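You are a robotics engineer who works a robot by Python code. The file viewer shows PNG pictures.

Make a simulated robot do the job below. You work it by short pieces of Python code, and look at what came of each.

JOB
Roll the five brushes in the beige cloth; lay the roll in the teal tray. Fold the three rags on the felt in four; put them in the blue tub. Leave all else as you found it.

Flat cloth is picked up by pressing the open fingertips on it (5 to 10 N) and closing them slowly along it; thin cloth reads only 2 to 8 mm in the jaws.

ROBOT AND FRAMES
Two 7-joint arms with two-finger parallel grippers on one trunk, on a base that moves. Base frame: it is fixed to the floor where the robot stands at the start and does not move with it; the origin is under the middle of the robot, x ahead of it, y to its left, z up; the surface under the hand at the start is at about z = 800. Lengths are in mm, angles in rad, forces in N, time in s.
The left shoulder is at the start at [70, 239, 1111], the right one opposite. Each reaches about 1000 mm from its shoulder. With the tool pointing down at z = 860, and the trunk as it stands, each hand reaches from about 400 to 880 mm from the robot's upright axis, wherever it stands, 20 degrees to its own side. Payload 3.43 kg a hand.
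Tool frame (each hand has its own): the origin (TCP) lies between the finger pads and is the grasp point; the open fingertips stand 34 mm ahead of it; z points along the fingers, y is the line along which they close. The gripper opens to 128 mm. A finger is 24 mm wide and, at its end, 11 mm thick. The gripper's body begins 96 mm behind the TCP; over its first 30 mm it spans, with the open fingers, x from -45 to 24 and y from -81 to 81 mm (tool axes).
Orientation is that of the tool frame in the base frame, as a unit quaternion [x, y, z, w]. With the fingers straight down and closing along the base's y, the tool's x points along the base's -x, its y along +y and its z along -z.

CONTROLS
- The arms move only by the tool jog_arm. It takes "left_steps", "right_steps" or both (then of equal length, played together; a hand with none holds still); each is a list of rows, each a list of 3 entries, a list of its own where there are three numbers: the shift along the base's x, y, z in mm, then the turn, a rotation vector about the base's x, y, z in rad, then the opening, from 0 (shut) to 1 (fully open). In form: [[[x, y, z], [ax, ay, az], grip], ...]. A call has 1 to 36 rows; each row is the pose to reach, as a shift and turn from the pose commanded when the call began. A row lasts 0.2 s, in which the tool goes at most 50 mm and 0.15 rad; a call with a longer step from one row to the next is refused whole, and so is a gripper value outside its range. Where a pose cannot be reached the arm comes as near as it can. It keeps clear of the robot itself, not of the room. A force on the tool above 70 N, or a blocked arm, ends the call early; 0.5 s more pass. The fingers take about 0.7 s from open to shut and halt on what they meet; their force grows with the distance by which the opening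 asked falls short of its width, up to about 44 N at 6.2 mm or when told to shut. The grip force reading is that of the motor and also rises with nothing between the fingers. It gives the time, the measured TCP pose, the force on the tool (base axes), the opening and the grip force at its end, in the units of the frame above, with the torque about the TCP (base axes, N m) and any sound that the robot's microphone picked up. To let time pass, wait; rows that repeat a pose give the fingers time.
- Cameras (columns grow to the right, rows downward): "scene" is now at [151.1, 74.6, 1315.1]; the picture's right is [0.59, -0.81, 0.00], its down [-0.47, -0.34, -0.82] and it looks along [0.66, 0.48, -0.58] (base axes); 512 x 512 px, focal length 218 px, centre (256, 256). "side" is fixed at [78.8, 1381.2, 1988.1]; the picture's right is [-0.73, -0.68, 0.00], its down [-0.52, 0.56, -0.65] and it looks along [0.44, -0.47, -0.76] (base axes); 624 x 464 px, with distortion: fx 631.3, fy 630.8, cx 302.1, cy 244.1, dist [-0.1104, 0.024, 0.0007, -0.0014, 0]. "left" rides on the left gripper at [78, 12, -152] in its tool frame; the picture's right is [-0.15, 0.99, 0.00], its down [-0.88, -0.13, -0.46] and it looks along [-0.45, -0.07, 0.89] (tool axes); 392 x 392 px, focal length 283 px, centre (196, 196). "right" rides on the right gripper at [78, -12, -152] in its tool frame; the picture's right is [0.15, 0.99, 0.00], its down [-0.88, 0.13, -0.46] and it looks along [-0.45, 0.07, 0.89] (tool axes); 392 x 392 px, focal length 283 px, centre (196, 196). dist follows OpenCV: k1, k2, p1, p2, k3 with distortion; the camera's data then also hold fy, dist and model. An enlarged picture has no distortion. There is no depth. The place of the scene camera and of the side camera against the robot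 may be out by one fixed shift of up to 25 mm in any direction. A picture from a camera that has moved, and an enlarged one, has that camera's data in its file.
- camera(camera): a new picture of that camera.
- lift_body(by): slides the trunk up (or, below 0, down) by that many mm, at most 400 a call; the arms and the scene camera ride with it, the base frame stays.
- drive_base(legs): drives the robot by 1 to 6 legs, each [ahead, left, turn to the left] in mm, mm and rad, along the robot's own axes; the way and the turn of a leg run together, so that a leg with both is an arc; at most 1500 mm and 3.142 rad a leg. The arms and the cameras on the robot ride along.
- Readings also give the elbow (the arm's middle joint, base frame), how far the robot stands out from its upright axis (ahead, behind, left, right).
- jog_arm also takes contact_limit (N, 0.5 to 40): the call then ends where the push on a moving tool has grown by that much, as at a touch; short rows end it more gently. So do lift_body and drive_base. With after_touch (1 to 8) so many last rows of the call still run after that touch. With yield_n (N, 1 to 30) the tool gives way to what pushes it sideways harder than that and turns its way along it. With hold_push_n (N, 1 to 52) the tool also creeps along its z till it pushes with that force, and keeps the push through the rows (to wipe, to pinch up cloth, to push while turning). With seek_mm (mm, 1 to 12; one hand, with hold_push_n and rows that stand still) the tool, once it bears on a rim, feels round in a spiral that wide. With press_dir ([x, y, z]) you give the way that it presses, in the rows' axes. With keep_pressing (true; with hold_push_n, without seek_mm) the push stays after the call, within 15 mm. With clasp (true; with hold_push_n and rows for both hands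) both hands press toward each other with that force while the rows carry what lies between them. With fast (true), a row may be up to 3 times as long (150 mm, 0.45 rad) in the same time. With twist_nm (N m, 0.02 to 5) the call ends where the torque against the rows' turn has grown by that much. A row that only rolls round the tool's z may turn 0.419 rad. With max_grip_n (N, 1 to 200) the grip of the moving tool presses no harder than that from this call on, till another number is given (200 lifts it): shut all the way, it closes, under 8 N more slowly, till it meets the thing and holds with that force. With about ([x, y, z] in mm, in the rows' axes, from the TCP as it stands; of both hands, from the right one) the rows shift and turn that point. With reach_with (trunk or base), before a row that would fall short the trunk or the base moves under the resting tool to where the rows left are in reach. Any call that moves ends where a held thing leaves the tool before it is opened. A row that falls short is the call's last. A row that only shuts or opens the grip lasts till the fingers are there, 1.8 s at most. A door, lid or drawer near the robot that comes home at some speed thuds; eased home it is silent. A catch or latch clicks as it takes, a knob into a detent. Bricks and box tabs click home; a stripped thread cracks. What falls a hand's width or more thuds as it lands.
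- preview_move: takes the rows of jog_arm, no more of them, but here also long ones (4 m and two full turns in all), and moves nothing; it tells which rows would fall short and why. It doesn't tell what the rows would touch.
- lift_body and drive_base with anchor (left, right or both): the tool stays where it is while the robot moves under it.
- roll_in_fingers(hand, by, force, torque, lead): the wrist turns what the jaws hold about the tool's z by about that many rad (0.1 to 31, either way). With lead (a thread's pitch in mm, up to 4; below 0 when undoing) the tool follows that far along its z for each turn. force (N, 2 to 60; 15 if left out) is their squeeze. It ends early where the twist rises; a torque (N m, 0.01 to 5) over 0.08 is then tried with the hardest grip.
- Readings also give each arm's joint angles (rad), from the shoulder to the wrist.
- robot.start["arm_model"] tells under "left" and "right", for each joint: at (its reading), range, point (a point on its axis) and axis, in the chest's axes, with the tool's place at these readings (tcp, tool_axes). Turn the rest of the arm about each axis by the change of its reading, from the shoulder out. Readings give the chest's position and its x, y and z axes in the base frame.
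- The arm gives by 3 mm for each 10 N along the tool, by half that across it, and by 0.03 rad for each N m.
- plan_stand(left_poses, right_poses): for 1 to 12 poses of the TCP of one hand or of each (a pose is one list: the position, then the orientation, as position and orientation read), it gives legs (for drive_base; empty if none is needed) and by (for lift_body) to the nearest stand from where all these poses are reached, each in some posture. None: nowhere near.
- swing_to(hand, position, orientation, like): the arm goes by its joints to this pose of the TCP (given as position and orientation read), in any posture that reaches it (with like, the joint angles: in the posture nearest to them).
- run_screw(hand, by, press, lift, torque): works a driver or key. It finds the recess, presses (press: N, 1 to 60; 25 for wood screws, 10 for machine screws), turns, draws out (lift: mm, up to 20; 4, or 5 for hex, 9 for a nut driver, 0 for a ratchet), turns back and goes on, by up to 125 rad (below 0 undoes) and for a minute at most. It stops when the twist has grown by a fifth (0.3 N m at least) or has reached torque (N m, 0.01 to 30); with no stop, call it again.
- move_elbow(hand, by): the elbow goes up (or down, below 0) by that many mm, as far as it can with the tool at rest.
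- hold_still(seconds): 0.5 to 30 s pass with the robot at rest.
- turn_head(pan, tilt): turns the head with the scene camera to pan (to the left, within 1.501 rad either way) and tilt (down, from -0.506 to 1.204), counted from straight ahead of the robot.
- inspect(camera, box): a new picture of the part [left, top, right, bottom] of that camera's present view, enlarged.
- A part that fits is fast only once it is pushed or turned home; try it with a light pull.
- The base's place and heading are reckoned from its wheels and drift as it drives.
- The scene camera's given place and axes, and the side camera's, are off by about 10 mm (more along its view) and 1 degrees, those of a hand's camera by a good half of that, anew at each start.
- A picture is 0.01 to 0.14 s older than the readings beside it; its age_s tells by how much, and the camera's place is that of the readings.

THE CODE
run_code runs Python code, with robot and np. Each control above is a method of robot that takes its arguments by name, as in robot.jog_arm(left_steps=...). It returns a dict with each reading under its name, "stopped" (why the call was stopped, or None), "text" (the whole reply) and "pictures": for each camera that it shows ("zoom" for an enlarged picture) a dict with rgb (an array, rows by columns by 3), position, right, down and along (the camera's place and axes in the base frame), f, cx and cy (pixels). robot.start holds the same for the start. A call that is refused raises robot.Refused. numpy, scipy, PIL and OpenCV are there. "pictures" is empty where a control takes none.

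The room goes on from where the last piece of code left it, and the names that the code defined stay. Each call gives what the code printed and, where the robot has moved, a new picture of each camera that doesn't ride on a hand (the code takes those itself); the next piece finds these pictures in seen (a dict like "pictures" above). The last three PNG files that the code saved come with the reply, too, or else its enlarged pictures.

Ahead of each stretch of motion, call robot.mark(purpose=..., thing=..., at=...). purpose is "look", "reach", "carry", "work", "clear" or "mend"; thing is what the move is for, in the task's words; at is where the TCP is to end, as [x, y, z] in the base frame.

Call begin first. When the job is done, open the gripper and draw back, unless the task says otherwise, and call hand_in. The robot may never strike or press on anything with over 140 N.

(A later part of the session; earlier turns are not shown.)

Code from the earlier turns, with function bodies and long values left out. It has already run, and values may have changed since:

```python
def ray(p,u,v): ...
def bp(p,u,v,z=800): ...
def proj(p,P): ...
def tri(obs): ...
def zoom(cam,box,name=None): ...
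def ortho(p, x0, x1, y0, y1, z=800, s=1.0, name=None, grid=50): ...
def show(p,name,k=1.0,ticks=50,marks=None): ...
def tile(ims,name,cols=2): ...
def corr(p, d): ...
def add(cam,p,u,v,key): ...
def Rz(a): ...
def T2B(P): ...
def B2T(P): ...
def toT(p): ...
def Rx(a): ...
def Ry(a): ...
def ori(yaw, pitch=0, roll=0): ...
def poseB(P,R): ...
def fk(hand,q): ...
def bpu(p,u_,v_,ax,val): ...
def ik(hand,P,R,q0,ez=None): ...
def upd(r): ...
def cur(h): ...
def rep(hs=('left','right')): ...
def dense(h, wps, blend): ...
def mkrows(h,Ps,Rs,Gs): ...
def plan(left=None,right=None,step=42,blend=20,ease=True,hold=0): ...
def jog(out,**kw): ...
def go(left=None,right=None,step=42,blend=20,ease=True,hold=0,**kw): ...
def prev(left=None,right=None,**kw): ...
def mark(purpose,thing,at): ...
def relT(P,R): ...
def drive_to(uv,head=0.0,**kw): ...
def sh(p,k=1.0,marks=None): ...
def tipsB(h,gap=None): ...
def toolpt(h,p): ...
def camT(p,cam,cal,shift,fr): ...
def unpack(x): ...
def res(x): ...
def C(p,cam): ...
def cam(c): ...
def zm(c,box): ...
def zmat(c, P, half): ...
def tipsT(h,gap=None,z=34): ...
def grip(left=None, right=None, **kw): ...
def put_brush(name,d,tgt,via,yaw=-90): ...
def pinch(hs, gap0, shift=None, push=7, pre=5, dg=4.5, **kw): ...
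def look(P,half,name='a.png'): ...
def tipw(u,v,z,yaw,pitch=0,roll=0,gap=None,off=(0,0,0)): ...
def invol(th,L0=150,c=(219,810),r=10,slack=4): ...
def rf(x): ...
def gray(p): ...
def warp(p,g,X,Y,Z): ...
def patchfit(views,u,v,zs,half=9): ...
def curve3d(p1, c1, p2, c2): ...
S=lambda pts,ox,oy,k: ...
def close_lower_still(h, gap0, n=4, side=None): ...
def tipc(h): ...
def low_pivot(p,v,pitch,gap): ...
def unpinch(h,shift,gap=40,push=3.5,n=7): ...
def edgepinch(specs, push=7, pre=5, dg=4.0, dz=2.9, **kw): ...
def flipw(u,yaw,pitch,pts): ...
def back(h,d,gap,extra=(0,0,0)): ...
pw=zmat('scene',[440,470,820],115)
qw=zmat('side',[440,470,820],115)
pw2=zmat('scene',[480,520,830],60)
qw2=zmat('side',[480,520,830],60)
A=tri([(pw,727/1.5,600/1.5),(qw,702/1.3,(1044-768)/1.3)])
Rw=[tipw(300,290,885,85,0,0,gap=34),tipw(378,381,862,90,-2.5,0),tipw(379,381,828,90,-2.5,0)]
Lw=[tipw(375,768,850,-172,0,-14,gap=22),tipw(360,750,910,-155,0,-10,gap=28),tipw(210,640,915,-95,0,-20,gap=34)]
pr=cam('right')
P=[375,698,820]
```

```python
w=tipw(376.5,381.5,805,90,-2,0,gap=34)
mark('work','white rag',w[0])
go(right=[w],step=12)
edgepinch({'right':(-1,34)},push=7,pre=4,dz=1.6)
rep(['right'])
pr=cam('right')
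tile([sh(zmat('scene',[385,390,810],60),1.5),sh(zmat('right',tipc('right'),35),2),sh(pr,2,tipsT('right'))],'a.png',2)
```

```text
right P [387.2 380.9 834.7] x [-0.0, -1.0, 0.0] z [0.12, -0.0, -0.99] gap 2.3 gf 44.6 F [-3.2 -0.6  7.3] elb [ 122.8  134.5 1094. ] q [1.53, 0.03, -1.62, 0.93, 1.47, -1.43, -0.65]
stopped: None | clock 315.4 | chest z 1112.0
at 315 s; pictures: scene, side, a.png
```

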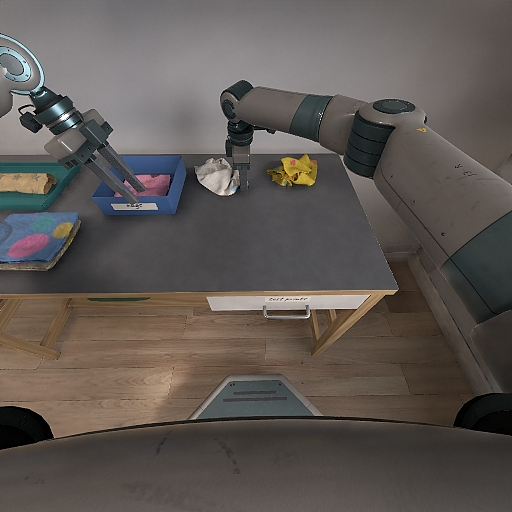

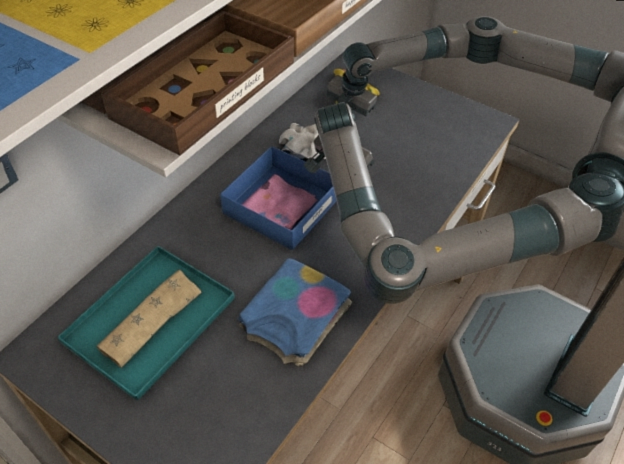

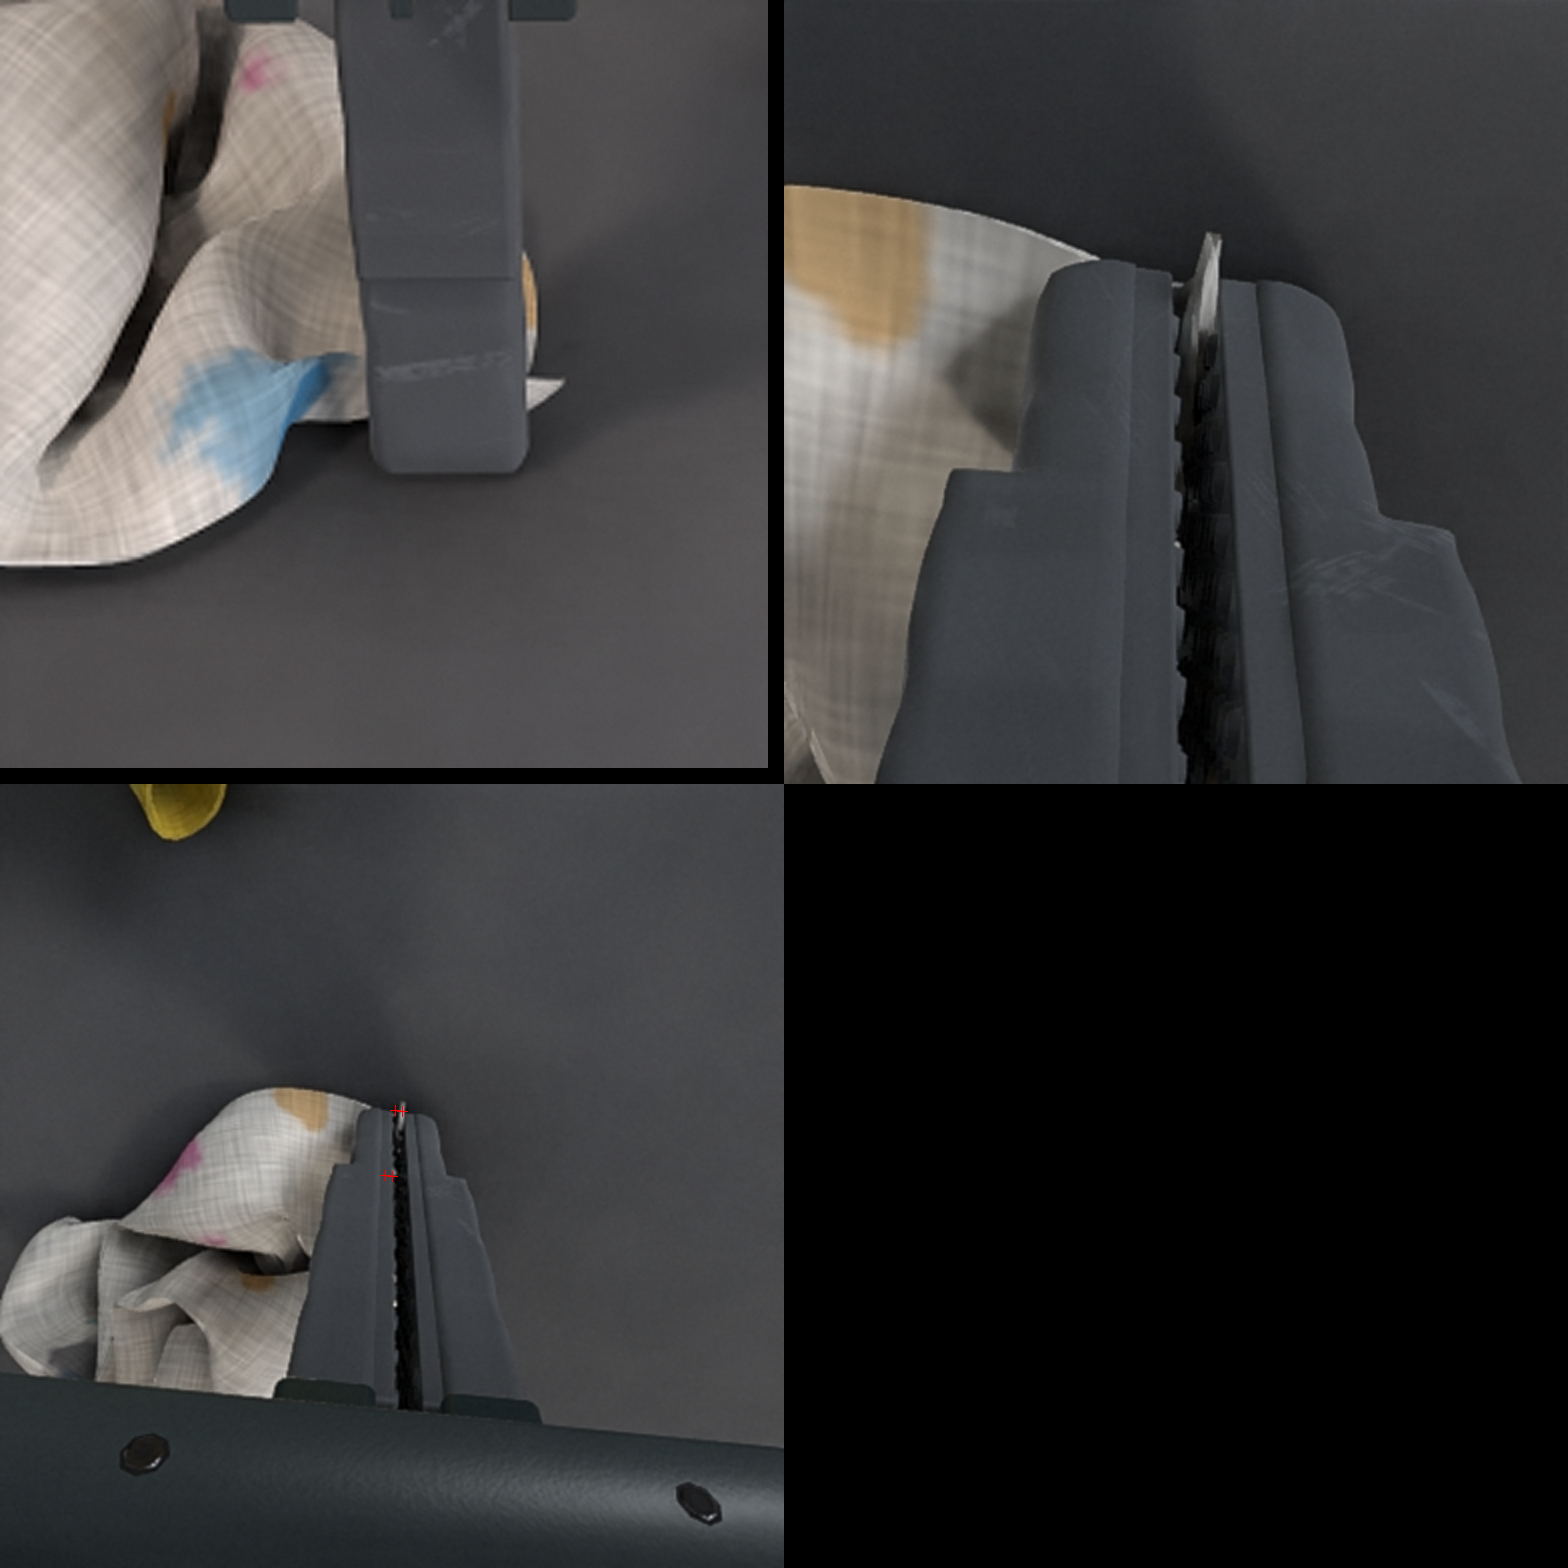

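```python
Rw=[tipw(385,381,835,90,-7,0,gap=0),tipw(330,378,915,90,-12),tipw(230,365,1010,90,-14),tipw(160,345,1110,90,-10),tipw(140,340,1165,90,-6)]
prev(right=Rw,step=36)
```

```text
14 rows: every row is in reach
at 315 s; pictures: scene, side
```

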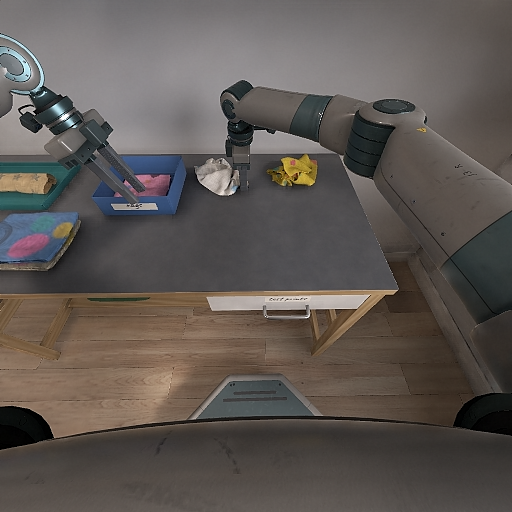

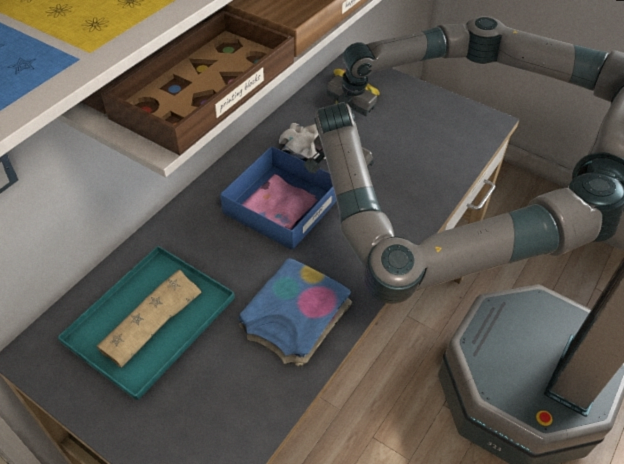

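```python
Lw=[tipw(140,560,915,-90,0,-62,gap=36)]
prev(left=Lw,right=Rw,step=34)
mark('work','white rag',Rw[-1][0])
go(left=Lw,right=Rw,step=34)
rep()
P=[140,350,980]
ps=zmat('scene',P,230);pq=zmat('side',P,230);pl=cam('left');pr=cam('right')
tile([sh(ps,1.5),sh(pq,1.3),sh(pl,2),sh(pr,2)],'a.png',2)
```

```text
15 rows: every row is in reach
left P [140.6 590.6 930.4] x [-0.0, 0.47, -0.88] z [0.0, -0.88, -0.47] gap 37.2 gf 0.0 F [2.8 2.7 0.5] elb [-148.5  977.9 1024. ] q [1.0, 1.2, -1.02, 1.93, 2.32, -1.04, -1.15]
right P [ 137.3  340.5 1195.7] x [-0.0, -1.0, -0.01] z [0.1, 0.01, -0.99] gap 2.3 gf 43.6 F [-0.1  0.  -0.8] elb [  45.2   18.4 1340. ] q [2.14, 0.3, -1.44, 1.65, 2.05, -1.78, -0.13]
stopped: None | clock 319.0 | chest z 1108.3
at 319 s; pictures: scene, side, a.png
```

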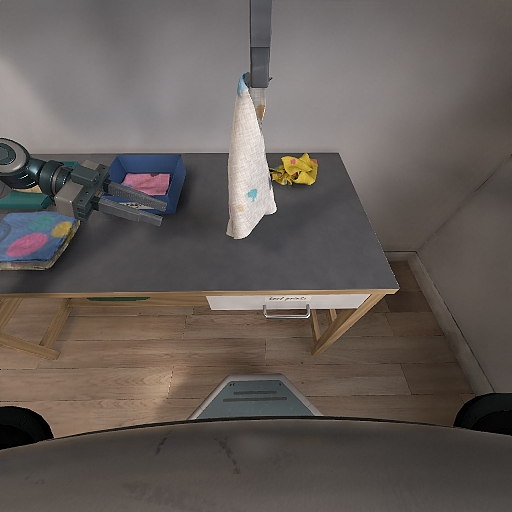

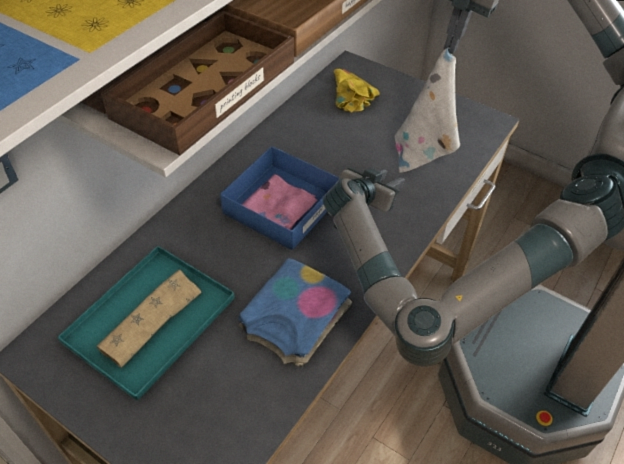

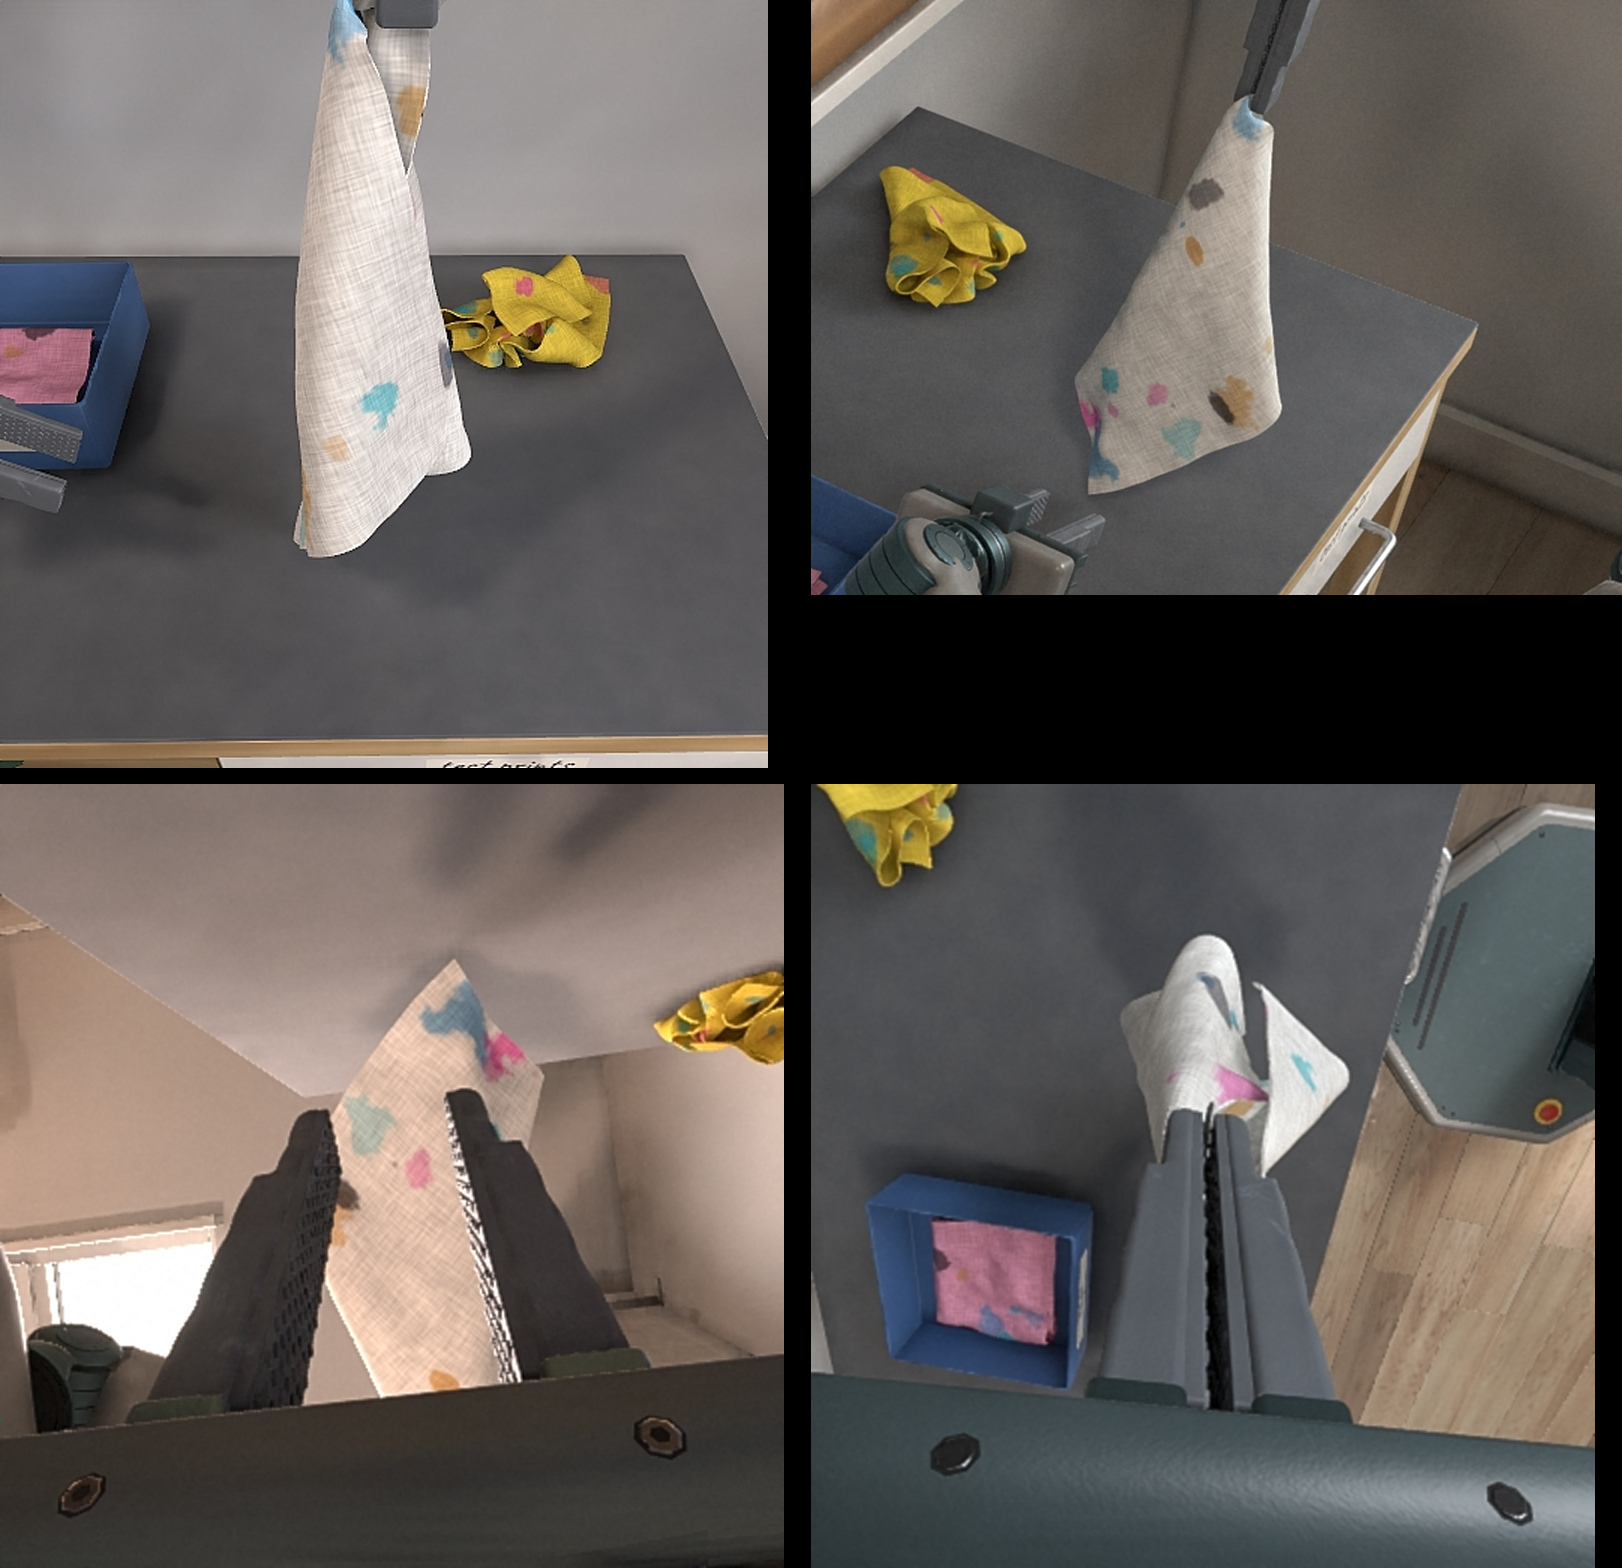

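```python
B=tri([(pr,(1255-811)/2,(983-784)/2),(ps,425/1.5,475/1.5)]);print('B',B)
C=tri([(pl,455/2,(960-784)/2),(pq,(1089-811)/1.3,494/1.3)]);print('C',C);print(tipc('right'))
B=B[0]
p1=zmat('right',[140,340,900],100);p2=zmat('scene',[120,340,900],90)
tile([sh(p1,2),sh(p2,1.5),ortho(p1,40,240,240,440,B[2],3.9,None,20)],'a.png',2)
```

```text
B (array([131.4, 322.2, 914.5]), [np.float64(2.4682506665659036), np.float64(2.4682506665659063)])
C (array([183.3, 423.8, 807.8]), [np.float64(0.1904530030899076), np.float64(0.19045300308979318)])
[ 140.8  340.7 1161.9]
Traceback (most recent call last):
  File "code118", line 5, in <module>
    p1=zmat('right',[140,340,900],100);p2=zmat('scene',[120,340,900],90)
  File "code18", line 8, in zmat
    p=robot.camera(camera=c)['pictures'][c];q=C(p,c);u,v=proj(q,P)[0];d=np.dot(np.array(P)-q['position'],q['along'])
                                              ~^^^^^
TypeError: 'tuple' object is not callable
at 321 s; pictures: none, as the robot has not moved
```

```python
import linecache,re,ast
srcs={k:''.join(v[2]) for k,v in linecache.cache.items() if k.startswith('code') and len(v)==4}
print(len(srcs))
defs={}
for k in sorted(srcs,key=lambda s:int(re.sub(r'\D','',s) or 0)):
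    try: t=ast.parse(srcs[k])
    except Exception: continue
    for n in t.body:
        if isinstance(n,ast.FunctionDef): defs[n.name]=(k,ast.get_source_segment(srcs[k],n))
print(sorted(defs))
bad=[n for n in defs if not callable(globals().get(n))];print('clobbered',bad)
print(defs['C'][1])
```

```text
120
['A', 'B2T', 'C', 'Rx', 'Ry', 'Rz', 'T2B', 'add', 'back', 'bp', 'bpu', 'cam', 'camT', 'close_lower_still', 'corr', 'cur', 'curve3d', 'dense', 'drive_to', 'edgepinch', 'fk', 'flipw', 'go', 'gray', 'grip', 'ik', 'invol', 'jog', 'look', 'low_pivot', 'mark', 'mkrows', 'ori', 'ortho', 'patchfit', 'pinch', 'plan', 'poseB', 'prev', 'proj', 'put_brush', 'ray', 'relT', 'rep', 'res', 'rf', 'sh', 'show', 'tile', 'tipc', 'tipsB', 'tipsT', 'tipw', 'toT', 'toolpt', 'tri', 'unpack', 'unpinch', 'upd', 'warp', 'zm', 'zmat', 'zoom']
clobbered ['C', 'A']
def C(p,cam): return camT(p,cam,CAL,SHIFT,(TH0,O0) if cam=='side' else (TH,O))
at 321 s; pictures: none, as the robot has not moved
```

```python
exec(defs['C'][1])
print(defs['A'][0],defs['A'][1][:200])
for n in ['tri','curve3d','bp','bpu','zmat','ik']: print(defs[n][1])
cB=B
p1=zmat('right',[140,340,900],100);p2=zmat('scene',[120,340,900],90)
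tile([sh(p1,2),sh(p2,1.5),ortho(p1,40,240,240,440,cB[2],3.9,None,20)],'a.png',2)
```

```text
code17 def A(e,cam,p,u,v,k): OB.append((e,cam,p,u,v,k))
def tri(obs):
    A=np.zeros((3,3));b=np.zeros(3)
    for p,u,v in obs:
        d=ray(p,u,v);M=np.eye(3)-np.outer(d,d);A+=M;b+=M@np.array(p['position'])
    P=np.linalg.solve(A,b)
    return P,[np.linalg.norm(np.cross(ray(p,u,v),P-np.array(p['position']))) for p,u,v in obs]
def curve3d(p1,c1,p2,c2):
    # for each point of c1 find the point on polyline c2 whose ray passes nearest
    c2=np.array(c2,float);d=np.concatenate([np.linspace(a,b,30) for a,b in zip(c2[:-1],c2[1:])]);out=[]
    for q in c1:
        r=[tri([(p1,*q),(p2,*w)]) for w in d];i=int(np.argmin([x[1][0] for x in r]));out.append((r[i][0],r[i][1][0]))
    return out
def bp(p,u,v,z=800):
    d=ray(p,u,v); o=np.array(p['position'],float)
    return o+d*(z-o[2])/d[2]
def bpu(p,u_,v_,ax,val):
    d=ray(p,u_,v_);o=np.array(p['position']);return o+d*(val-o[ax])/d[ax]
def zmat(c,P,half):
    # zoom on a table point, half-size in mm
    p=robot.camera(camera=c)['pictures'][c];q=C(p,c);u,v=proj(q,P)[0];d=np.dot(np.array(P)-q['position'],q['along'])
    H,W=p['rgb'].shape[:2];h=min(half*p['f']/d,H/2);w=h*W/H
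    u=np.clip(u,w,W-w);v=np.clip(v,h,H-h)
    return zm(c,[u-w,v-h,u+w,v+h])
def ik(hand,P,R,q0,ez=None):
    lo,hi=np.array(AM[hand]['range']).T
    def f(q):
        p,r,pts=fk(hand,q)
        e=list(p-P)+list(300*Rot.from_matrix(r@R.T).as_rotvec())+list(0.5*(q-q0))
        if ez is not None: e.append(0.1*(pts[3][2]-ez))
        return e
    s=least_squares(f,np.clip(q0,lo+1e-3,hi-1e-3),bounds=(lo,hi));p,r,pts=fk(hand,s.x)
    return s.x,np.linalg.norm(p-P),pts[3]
at 324 s; pictures: a.png
```

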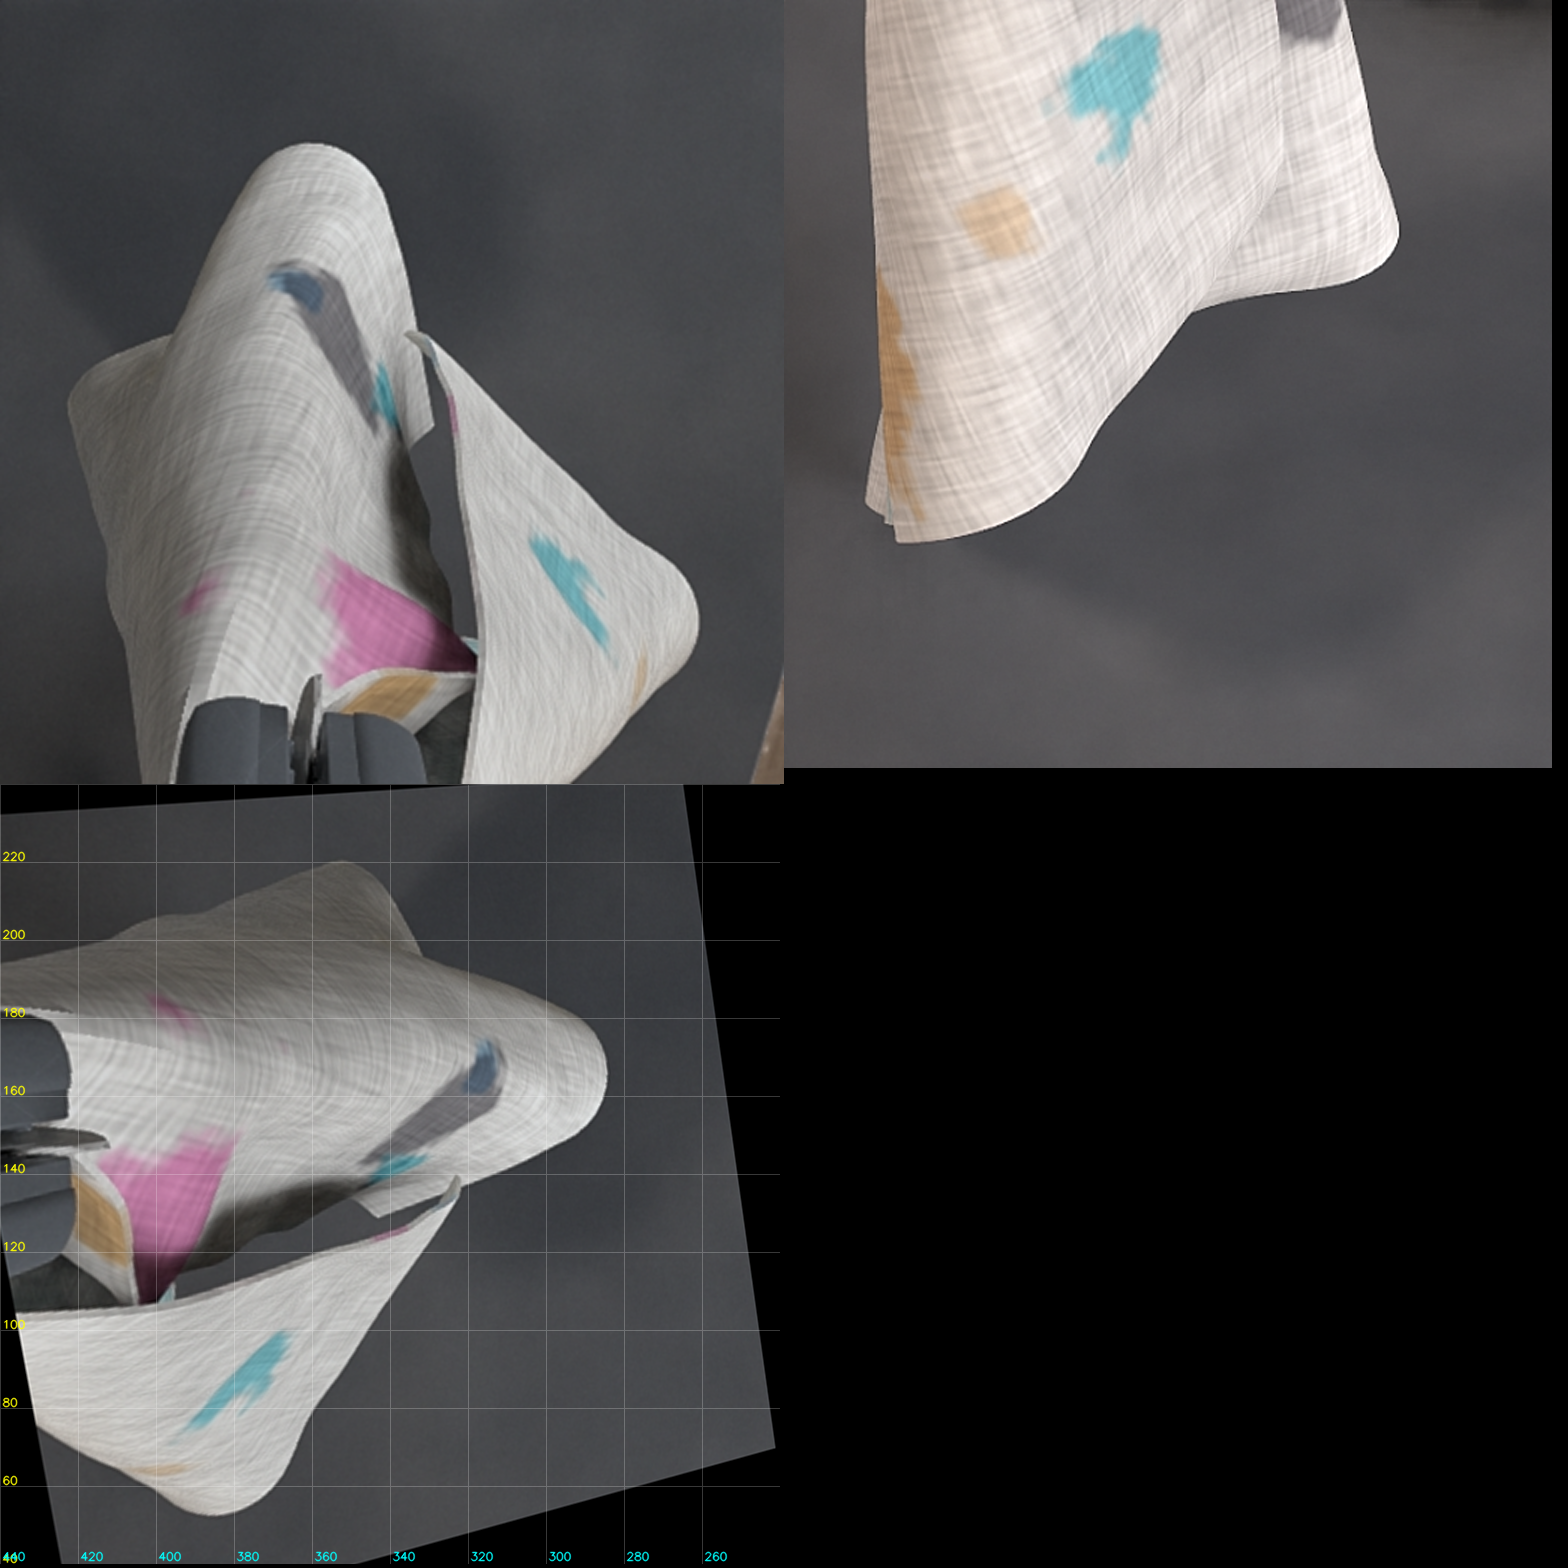

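```python
Rw=[tipw(145,380,1168,25,-6,0,gap=0),tipw(150,425,1160,-38,-4),tipw(155,380,1085,-40,-2),tipw(160,280,985,-40,0,5),tipw(165,170,900,-40,0,15),tipw(165,125,875,-40,0,20)]
Lw=[tipw(140,600,925,-90,0,-45,gap=36),tipw(140,590,925,-90,0,-25),tipw(140,520,915,-90,0,-10)]
prev(left=Lw,right=Rw,step=32,blend=30)
```

```text
Traceback (most recent call last):
  File "code121", line 4, in <module>
    prev(left=Lw,right=Rw,step=32,blend=30)
    ~~~~^^^^^^^^^^^^^^^^^^^^^^^^^^^^^^^^^^^
  File "code13", line 65, in prev
    o=plan(left,right,**kw);print(len(list(o.values())[0]),'rows:',robot.preview_move(**o)['text'])
                                                                   ~~~~~~~~~~~~~~~~~~^^^^^
Refused: the rows must be a list of 1 to 36 entries
at 324 s; pictures: none, as the robot has not moved
```

```python
prev(left=Lw,right=Rw,step=40,blend=30)
```

```text
31 rows: every row is in reach
at 325 s; pictures: scene, side
```

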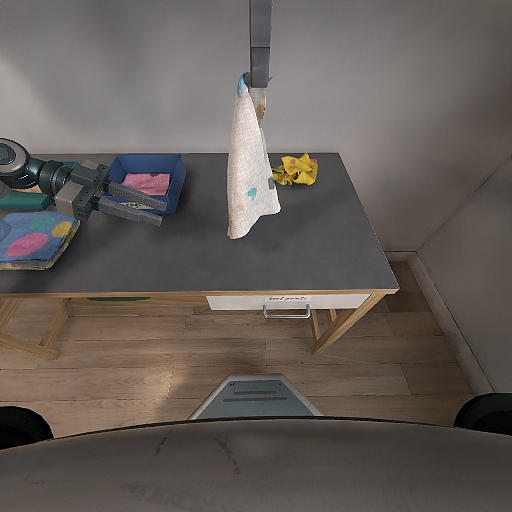

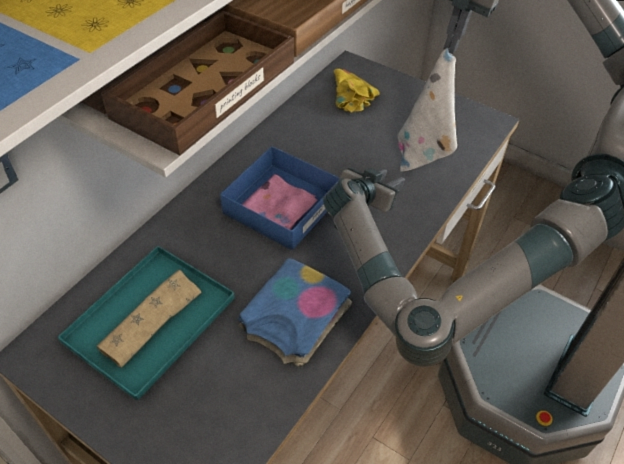

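```python
mark('work','white rag',Rw[1][0])
go(right=Rw[:2],step=44,blend=30)
rep(['right'])
P=[150,420,930]
ps=zmat('scene',P,150);pq=zmat('side',P,150);pl=cam('left');pr=cam('right')
tile([sh(ps,1.5),sh(pq,1.3),sh(pl,2),ortho(pr,30,270,300,540,930,3.2,None,20)],'a.png',2)
```

```text
right P [ 147.7  424.8 1194.7] x [-0.79, 0.61, -0.05] z [0.06, -0.0, -1.0] gap 2.7 gf 43.9 F [-0.1  0.   0.1] elb [  -5.5  111.7 1416. ] q [2.39, 0.07, -1.84, 1.42, 2.34, -1.52, 1.89]
stopped: None | clock 329.4 | chest z 1108.0
at 329 s; pictures: scene, side, a.png
```

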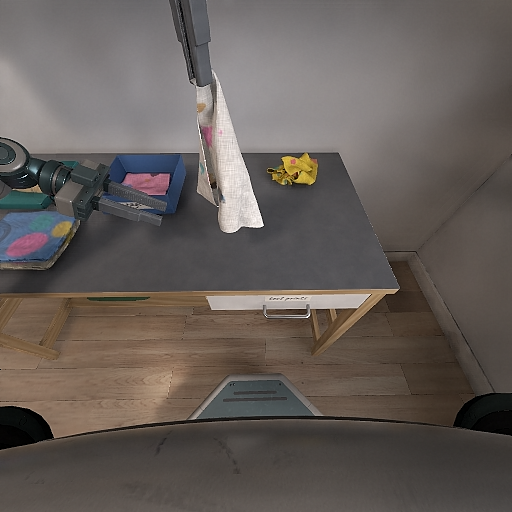

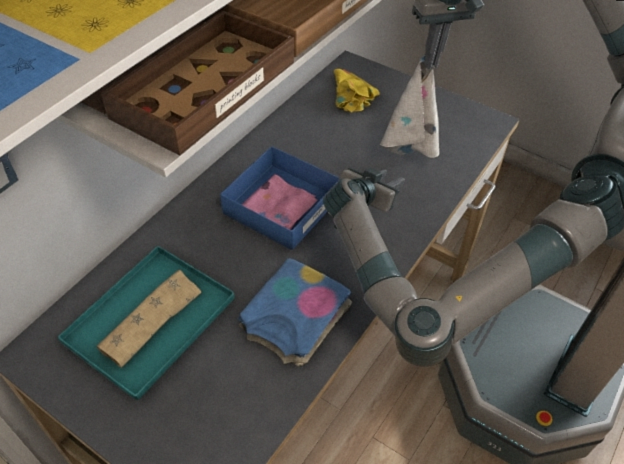

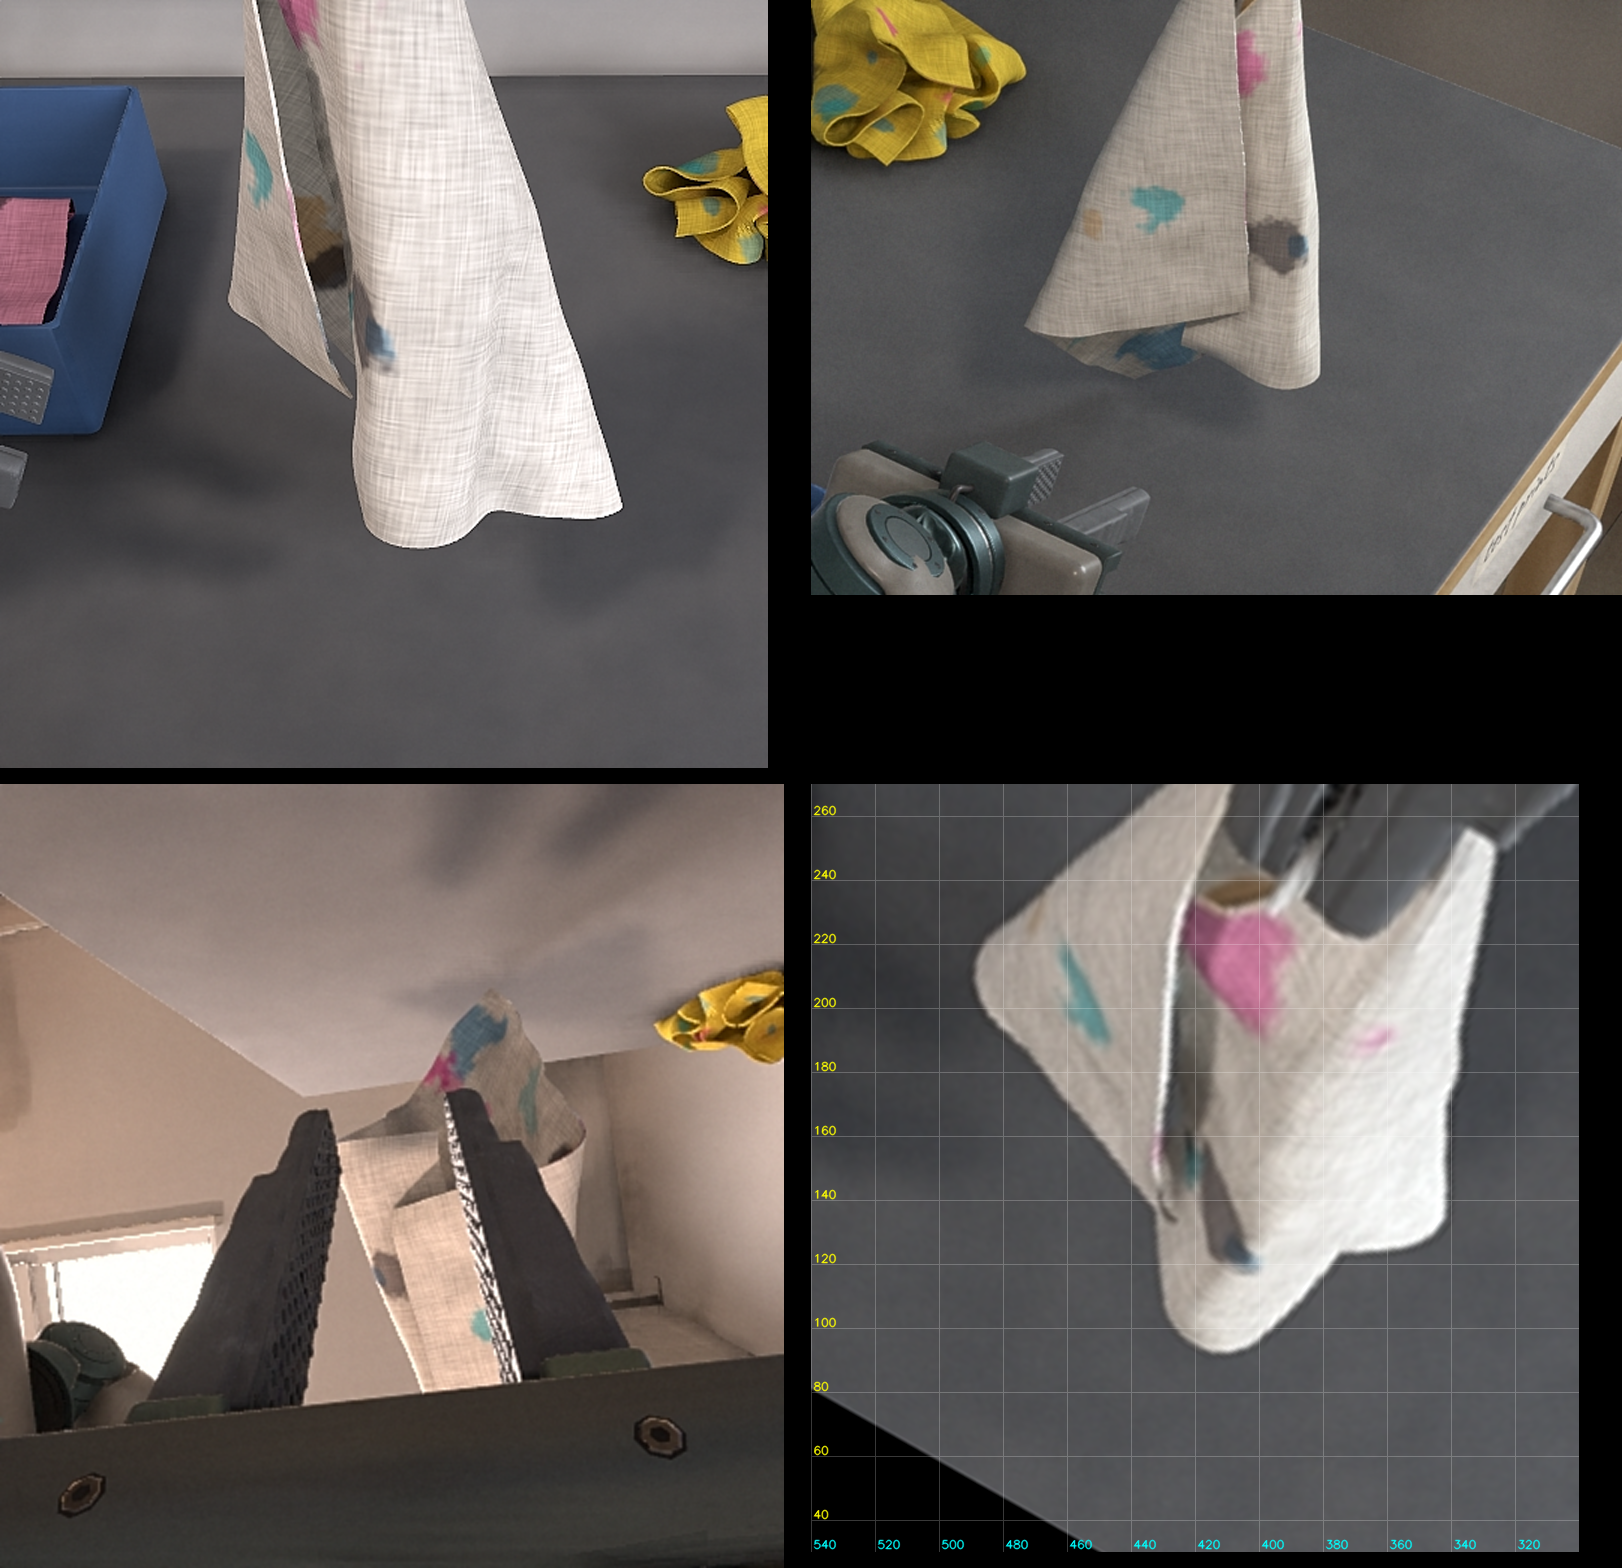

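```python
Rw=[tipw(153,385,1085,-40,-2,gap=0),tipw(160,285,985,-40,0,5),tipw(165,175,900,-40,0,15),tipw(165,128,872,-40,0,20)]
Lw=[tipw(140,570,925,-90,0,-42,gap=36),tipw(150,480,905,-90,0,-8)]
prev(left=Lw,right=Rw,step=30,blend=30)
mark('work','white rag',Rw[-1][0])
go(left=Lw,right=Rw,step=30,blend=30)
rep()
P=[160,350,810]
ps=zmat('scene',P,190);pq=zmat('side',P,150);pl=cam('left');pr=cam('right')
tile([sh(ps,1.5),sh(pq,1.3),sh(pl,2),ortho(ps,30,300,230,520,805,2.8,None,20)],'a.png',2)
```

```text
16 rows: every row is in reach
left P [149.4 483.7 938.5] x [-0.0, 0.99, -0.14] z [-0.0, -0.14, -0.99] gap 37.2 gf 0.2 F [ 1.2  1.  -0.2] elb [  44.8  833.  1106. ] q [1.54, 0.67, -1.34, 2.04, 1.67, -1.63, -0.21]
right P [164.6 116.2 903.2] x [-0.76, 0.61, 0.22] z [0.0, 0.34, -0.94] gap 2.7 gf 44.3 F [ 0.6 -0.1  0.8] elb [ -46.9 -217.9 1212. ] q [2.01, 0.94, -2.12, 2.01, 1.94, -1.02, 1.61]
stopped: None | clock 335.6 | chest z 1109.0
at 336 s; pictures: scene, side, a.png
```

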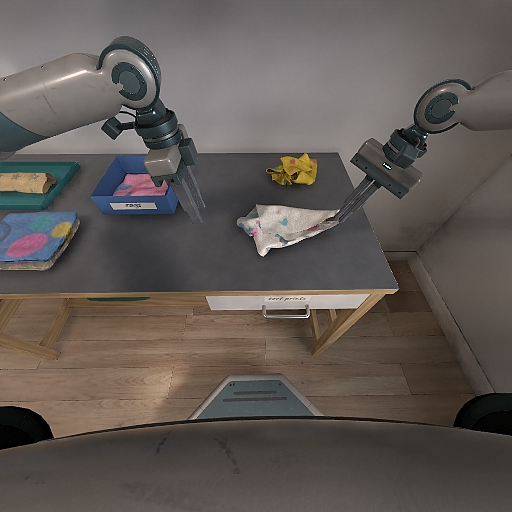

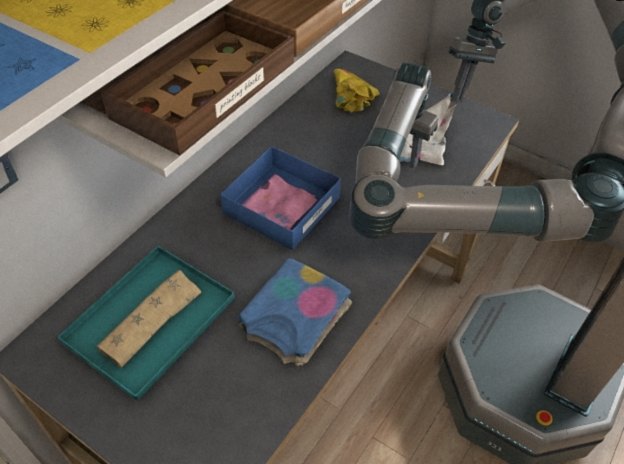

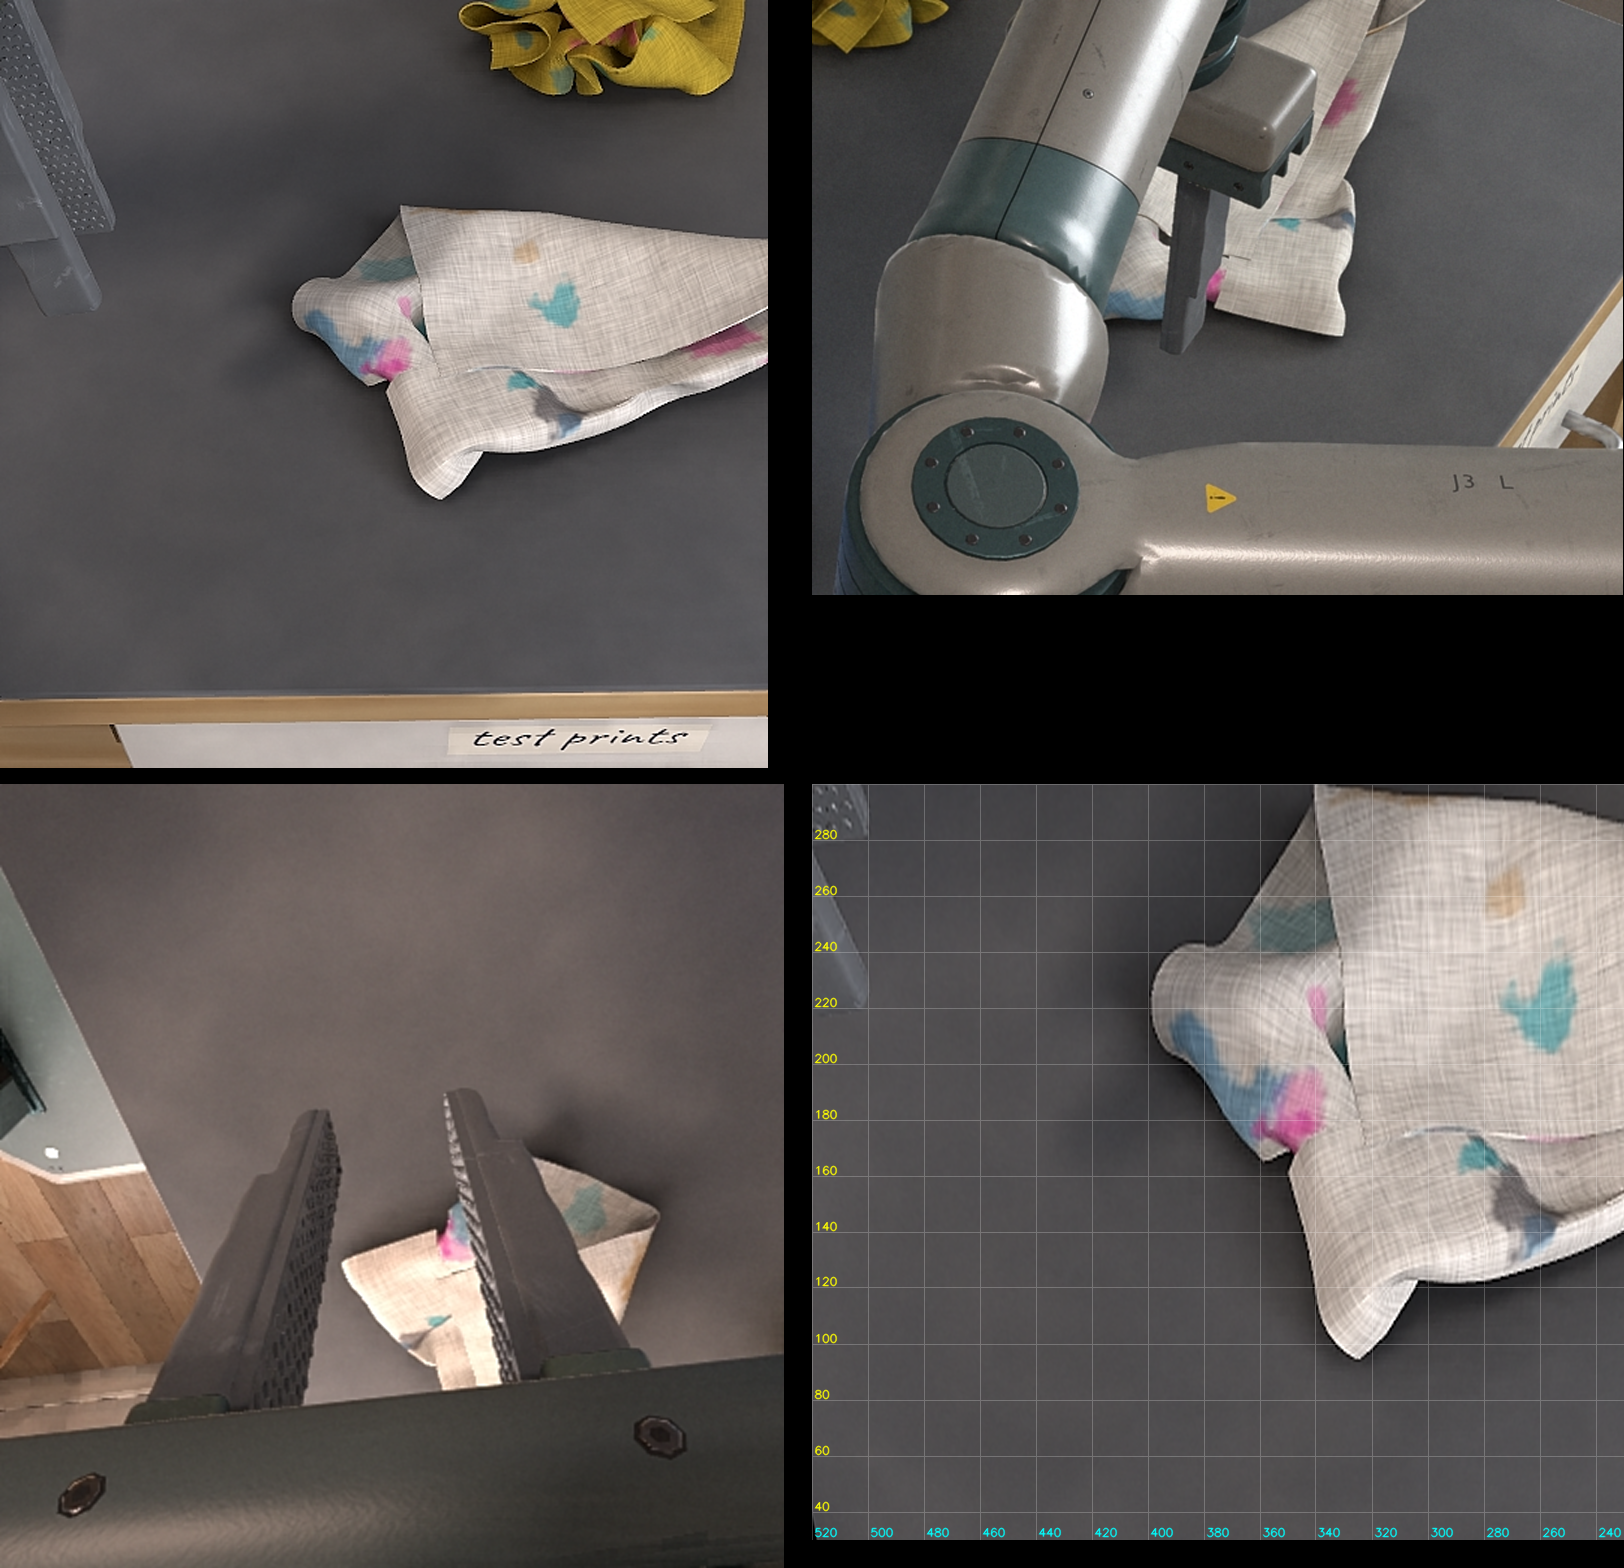

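```python
Lw=[tipw(175,370,885,-90,0,0,gap=37),tipw(190,312,868,-90,0,0)]
mark('reach','white rag',Lw[-1][0])
go(left=Lw,step=30)
rep(['left'])
P=[190,320,815]
ps2=zmat('scene',P,80);pl=cam('left');pl2=zmat('left',P,70)
tile([sh(ps2,1.5),sh(pl2,2),sh(pl,2),sh(zmat('right',P,90),2)],'a.png',2)
```

```text
left P [190.3 311.9 902.2] x [-0.0, 1.0, 0.0] z [0.0, 0.0, -1.0] gap 37.2 gf 0.0 F [0.9 0.4 0. ] elb [ 117.1  641.9 1107. ] q [1.56, 0.19, -1.47, 1.66, 1.57, -1.68, -0.11]
stopped: None | clock 337.8 | chest z 1107.5
at 338 s; pictures: scene, side, a.png
```

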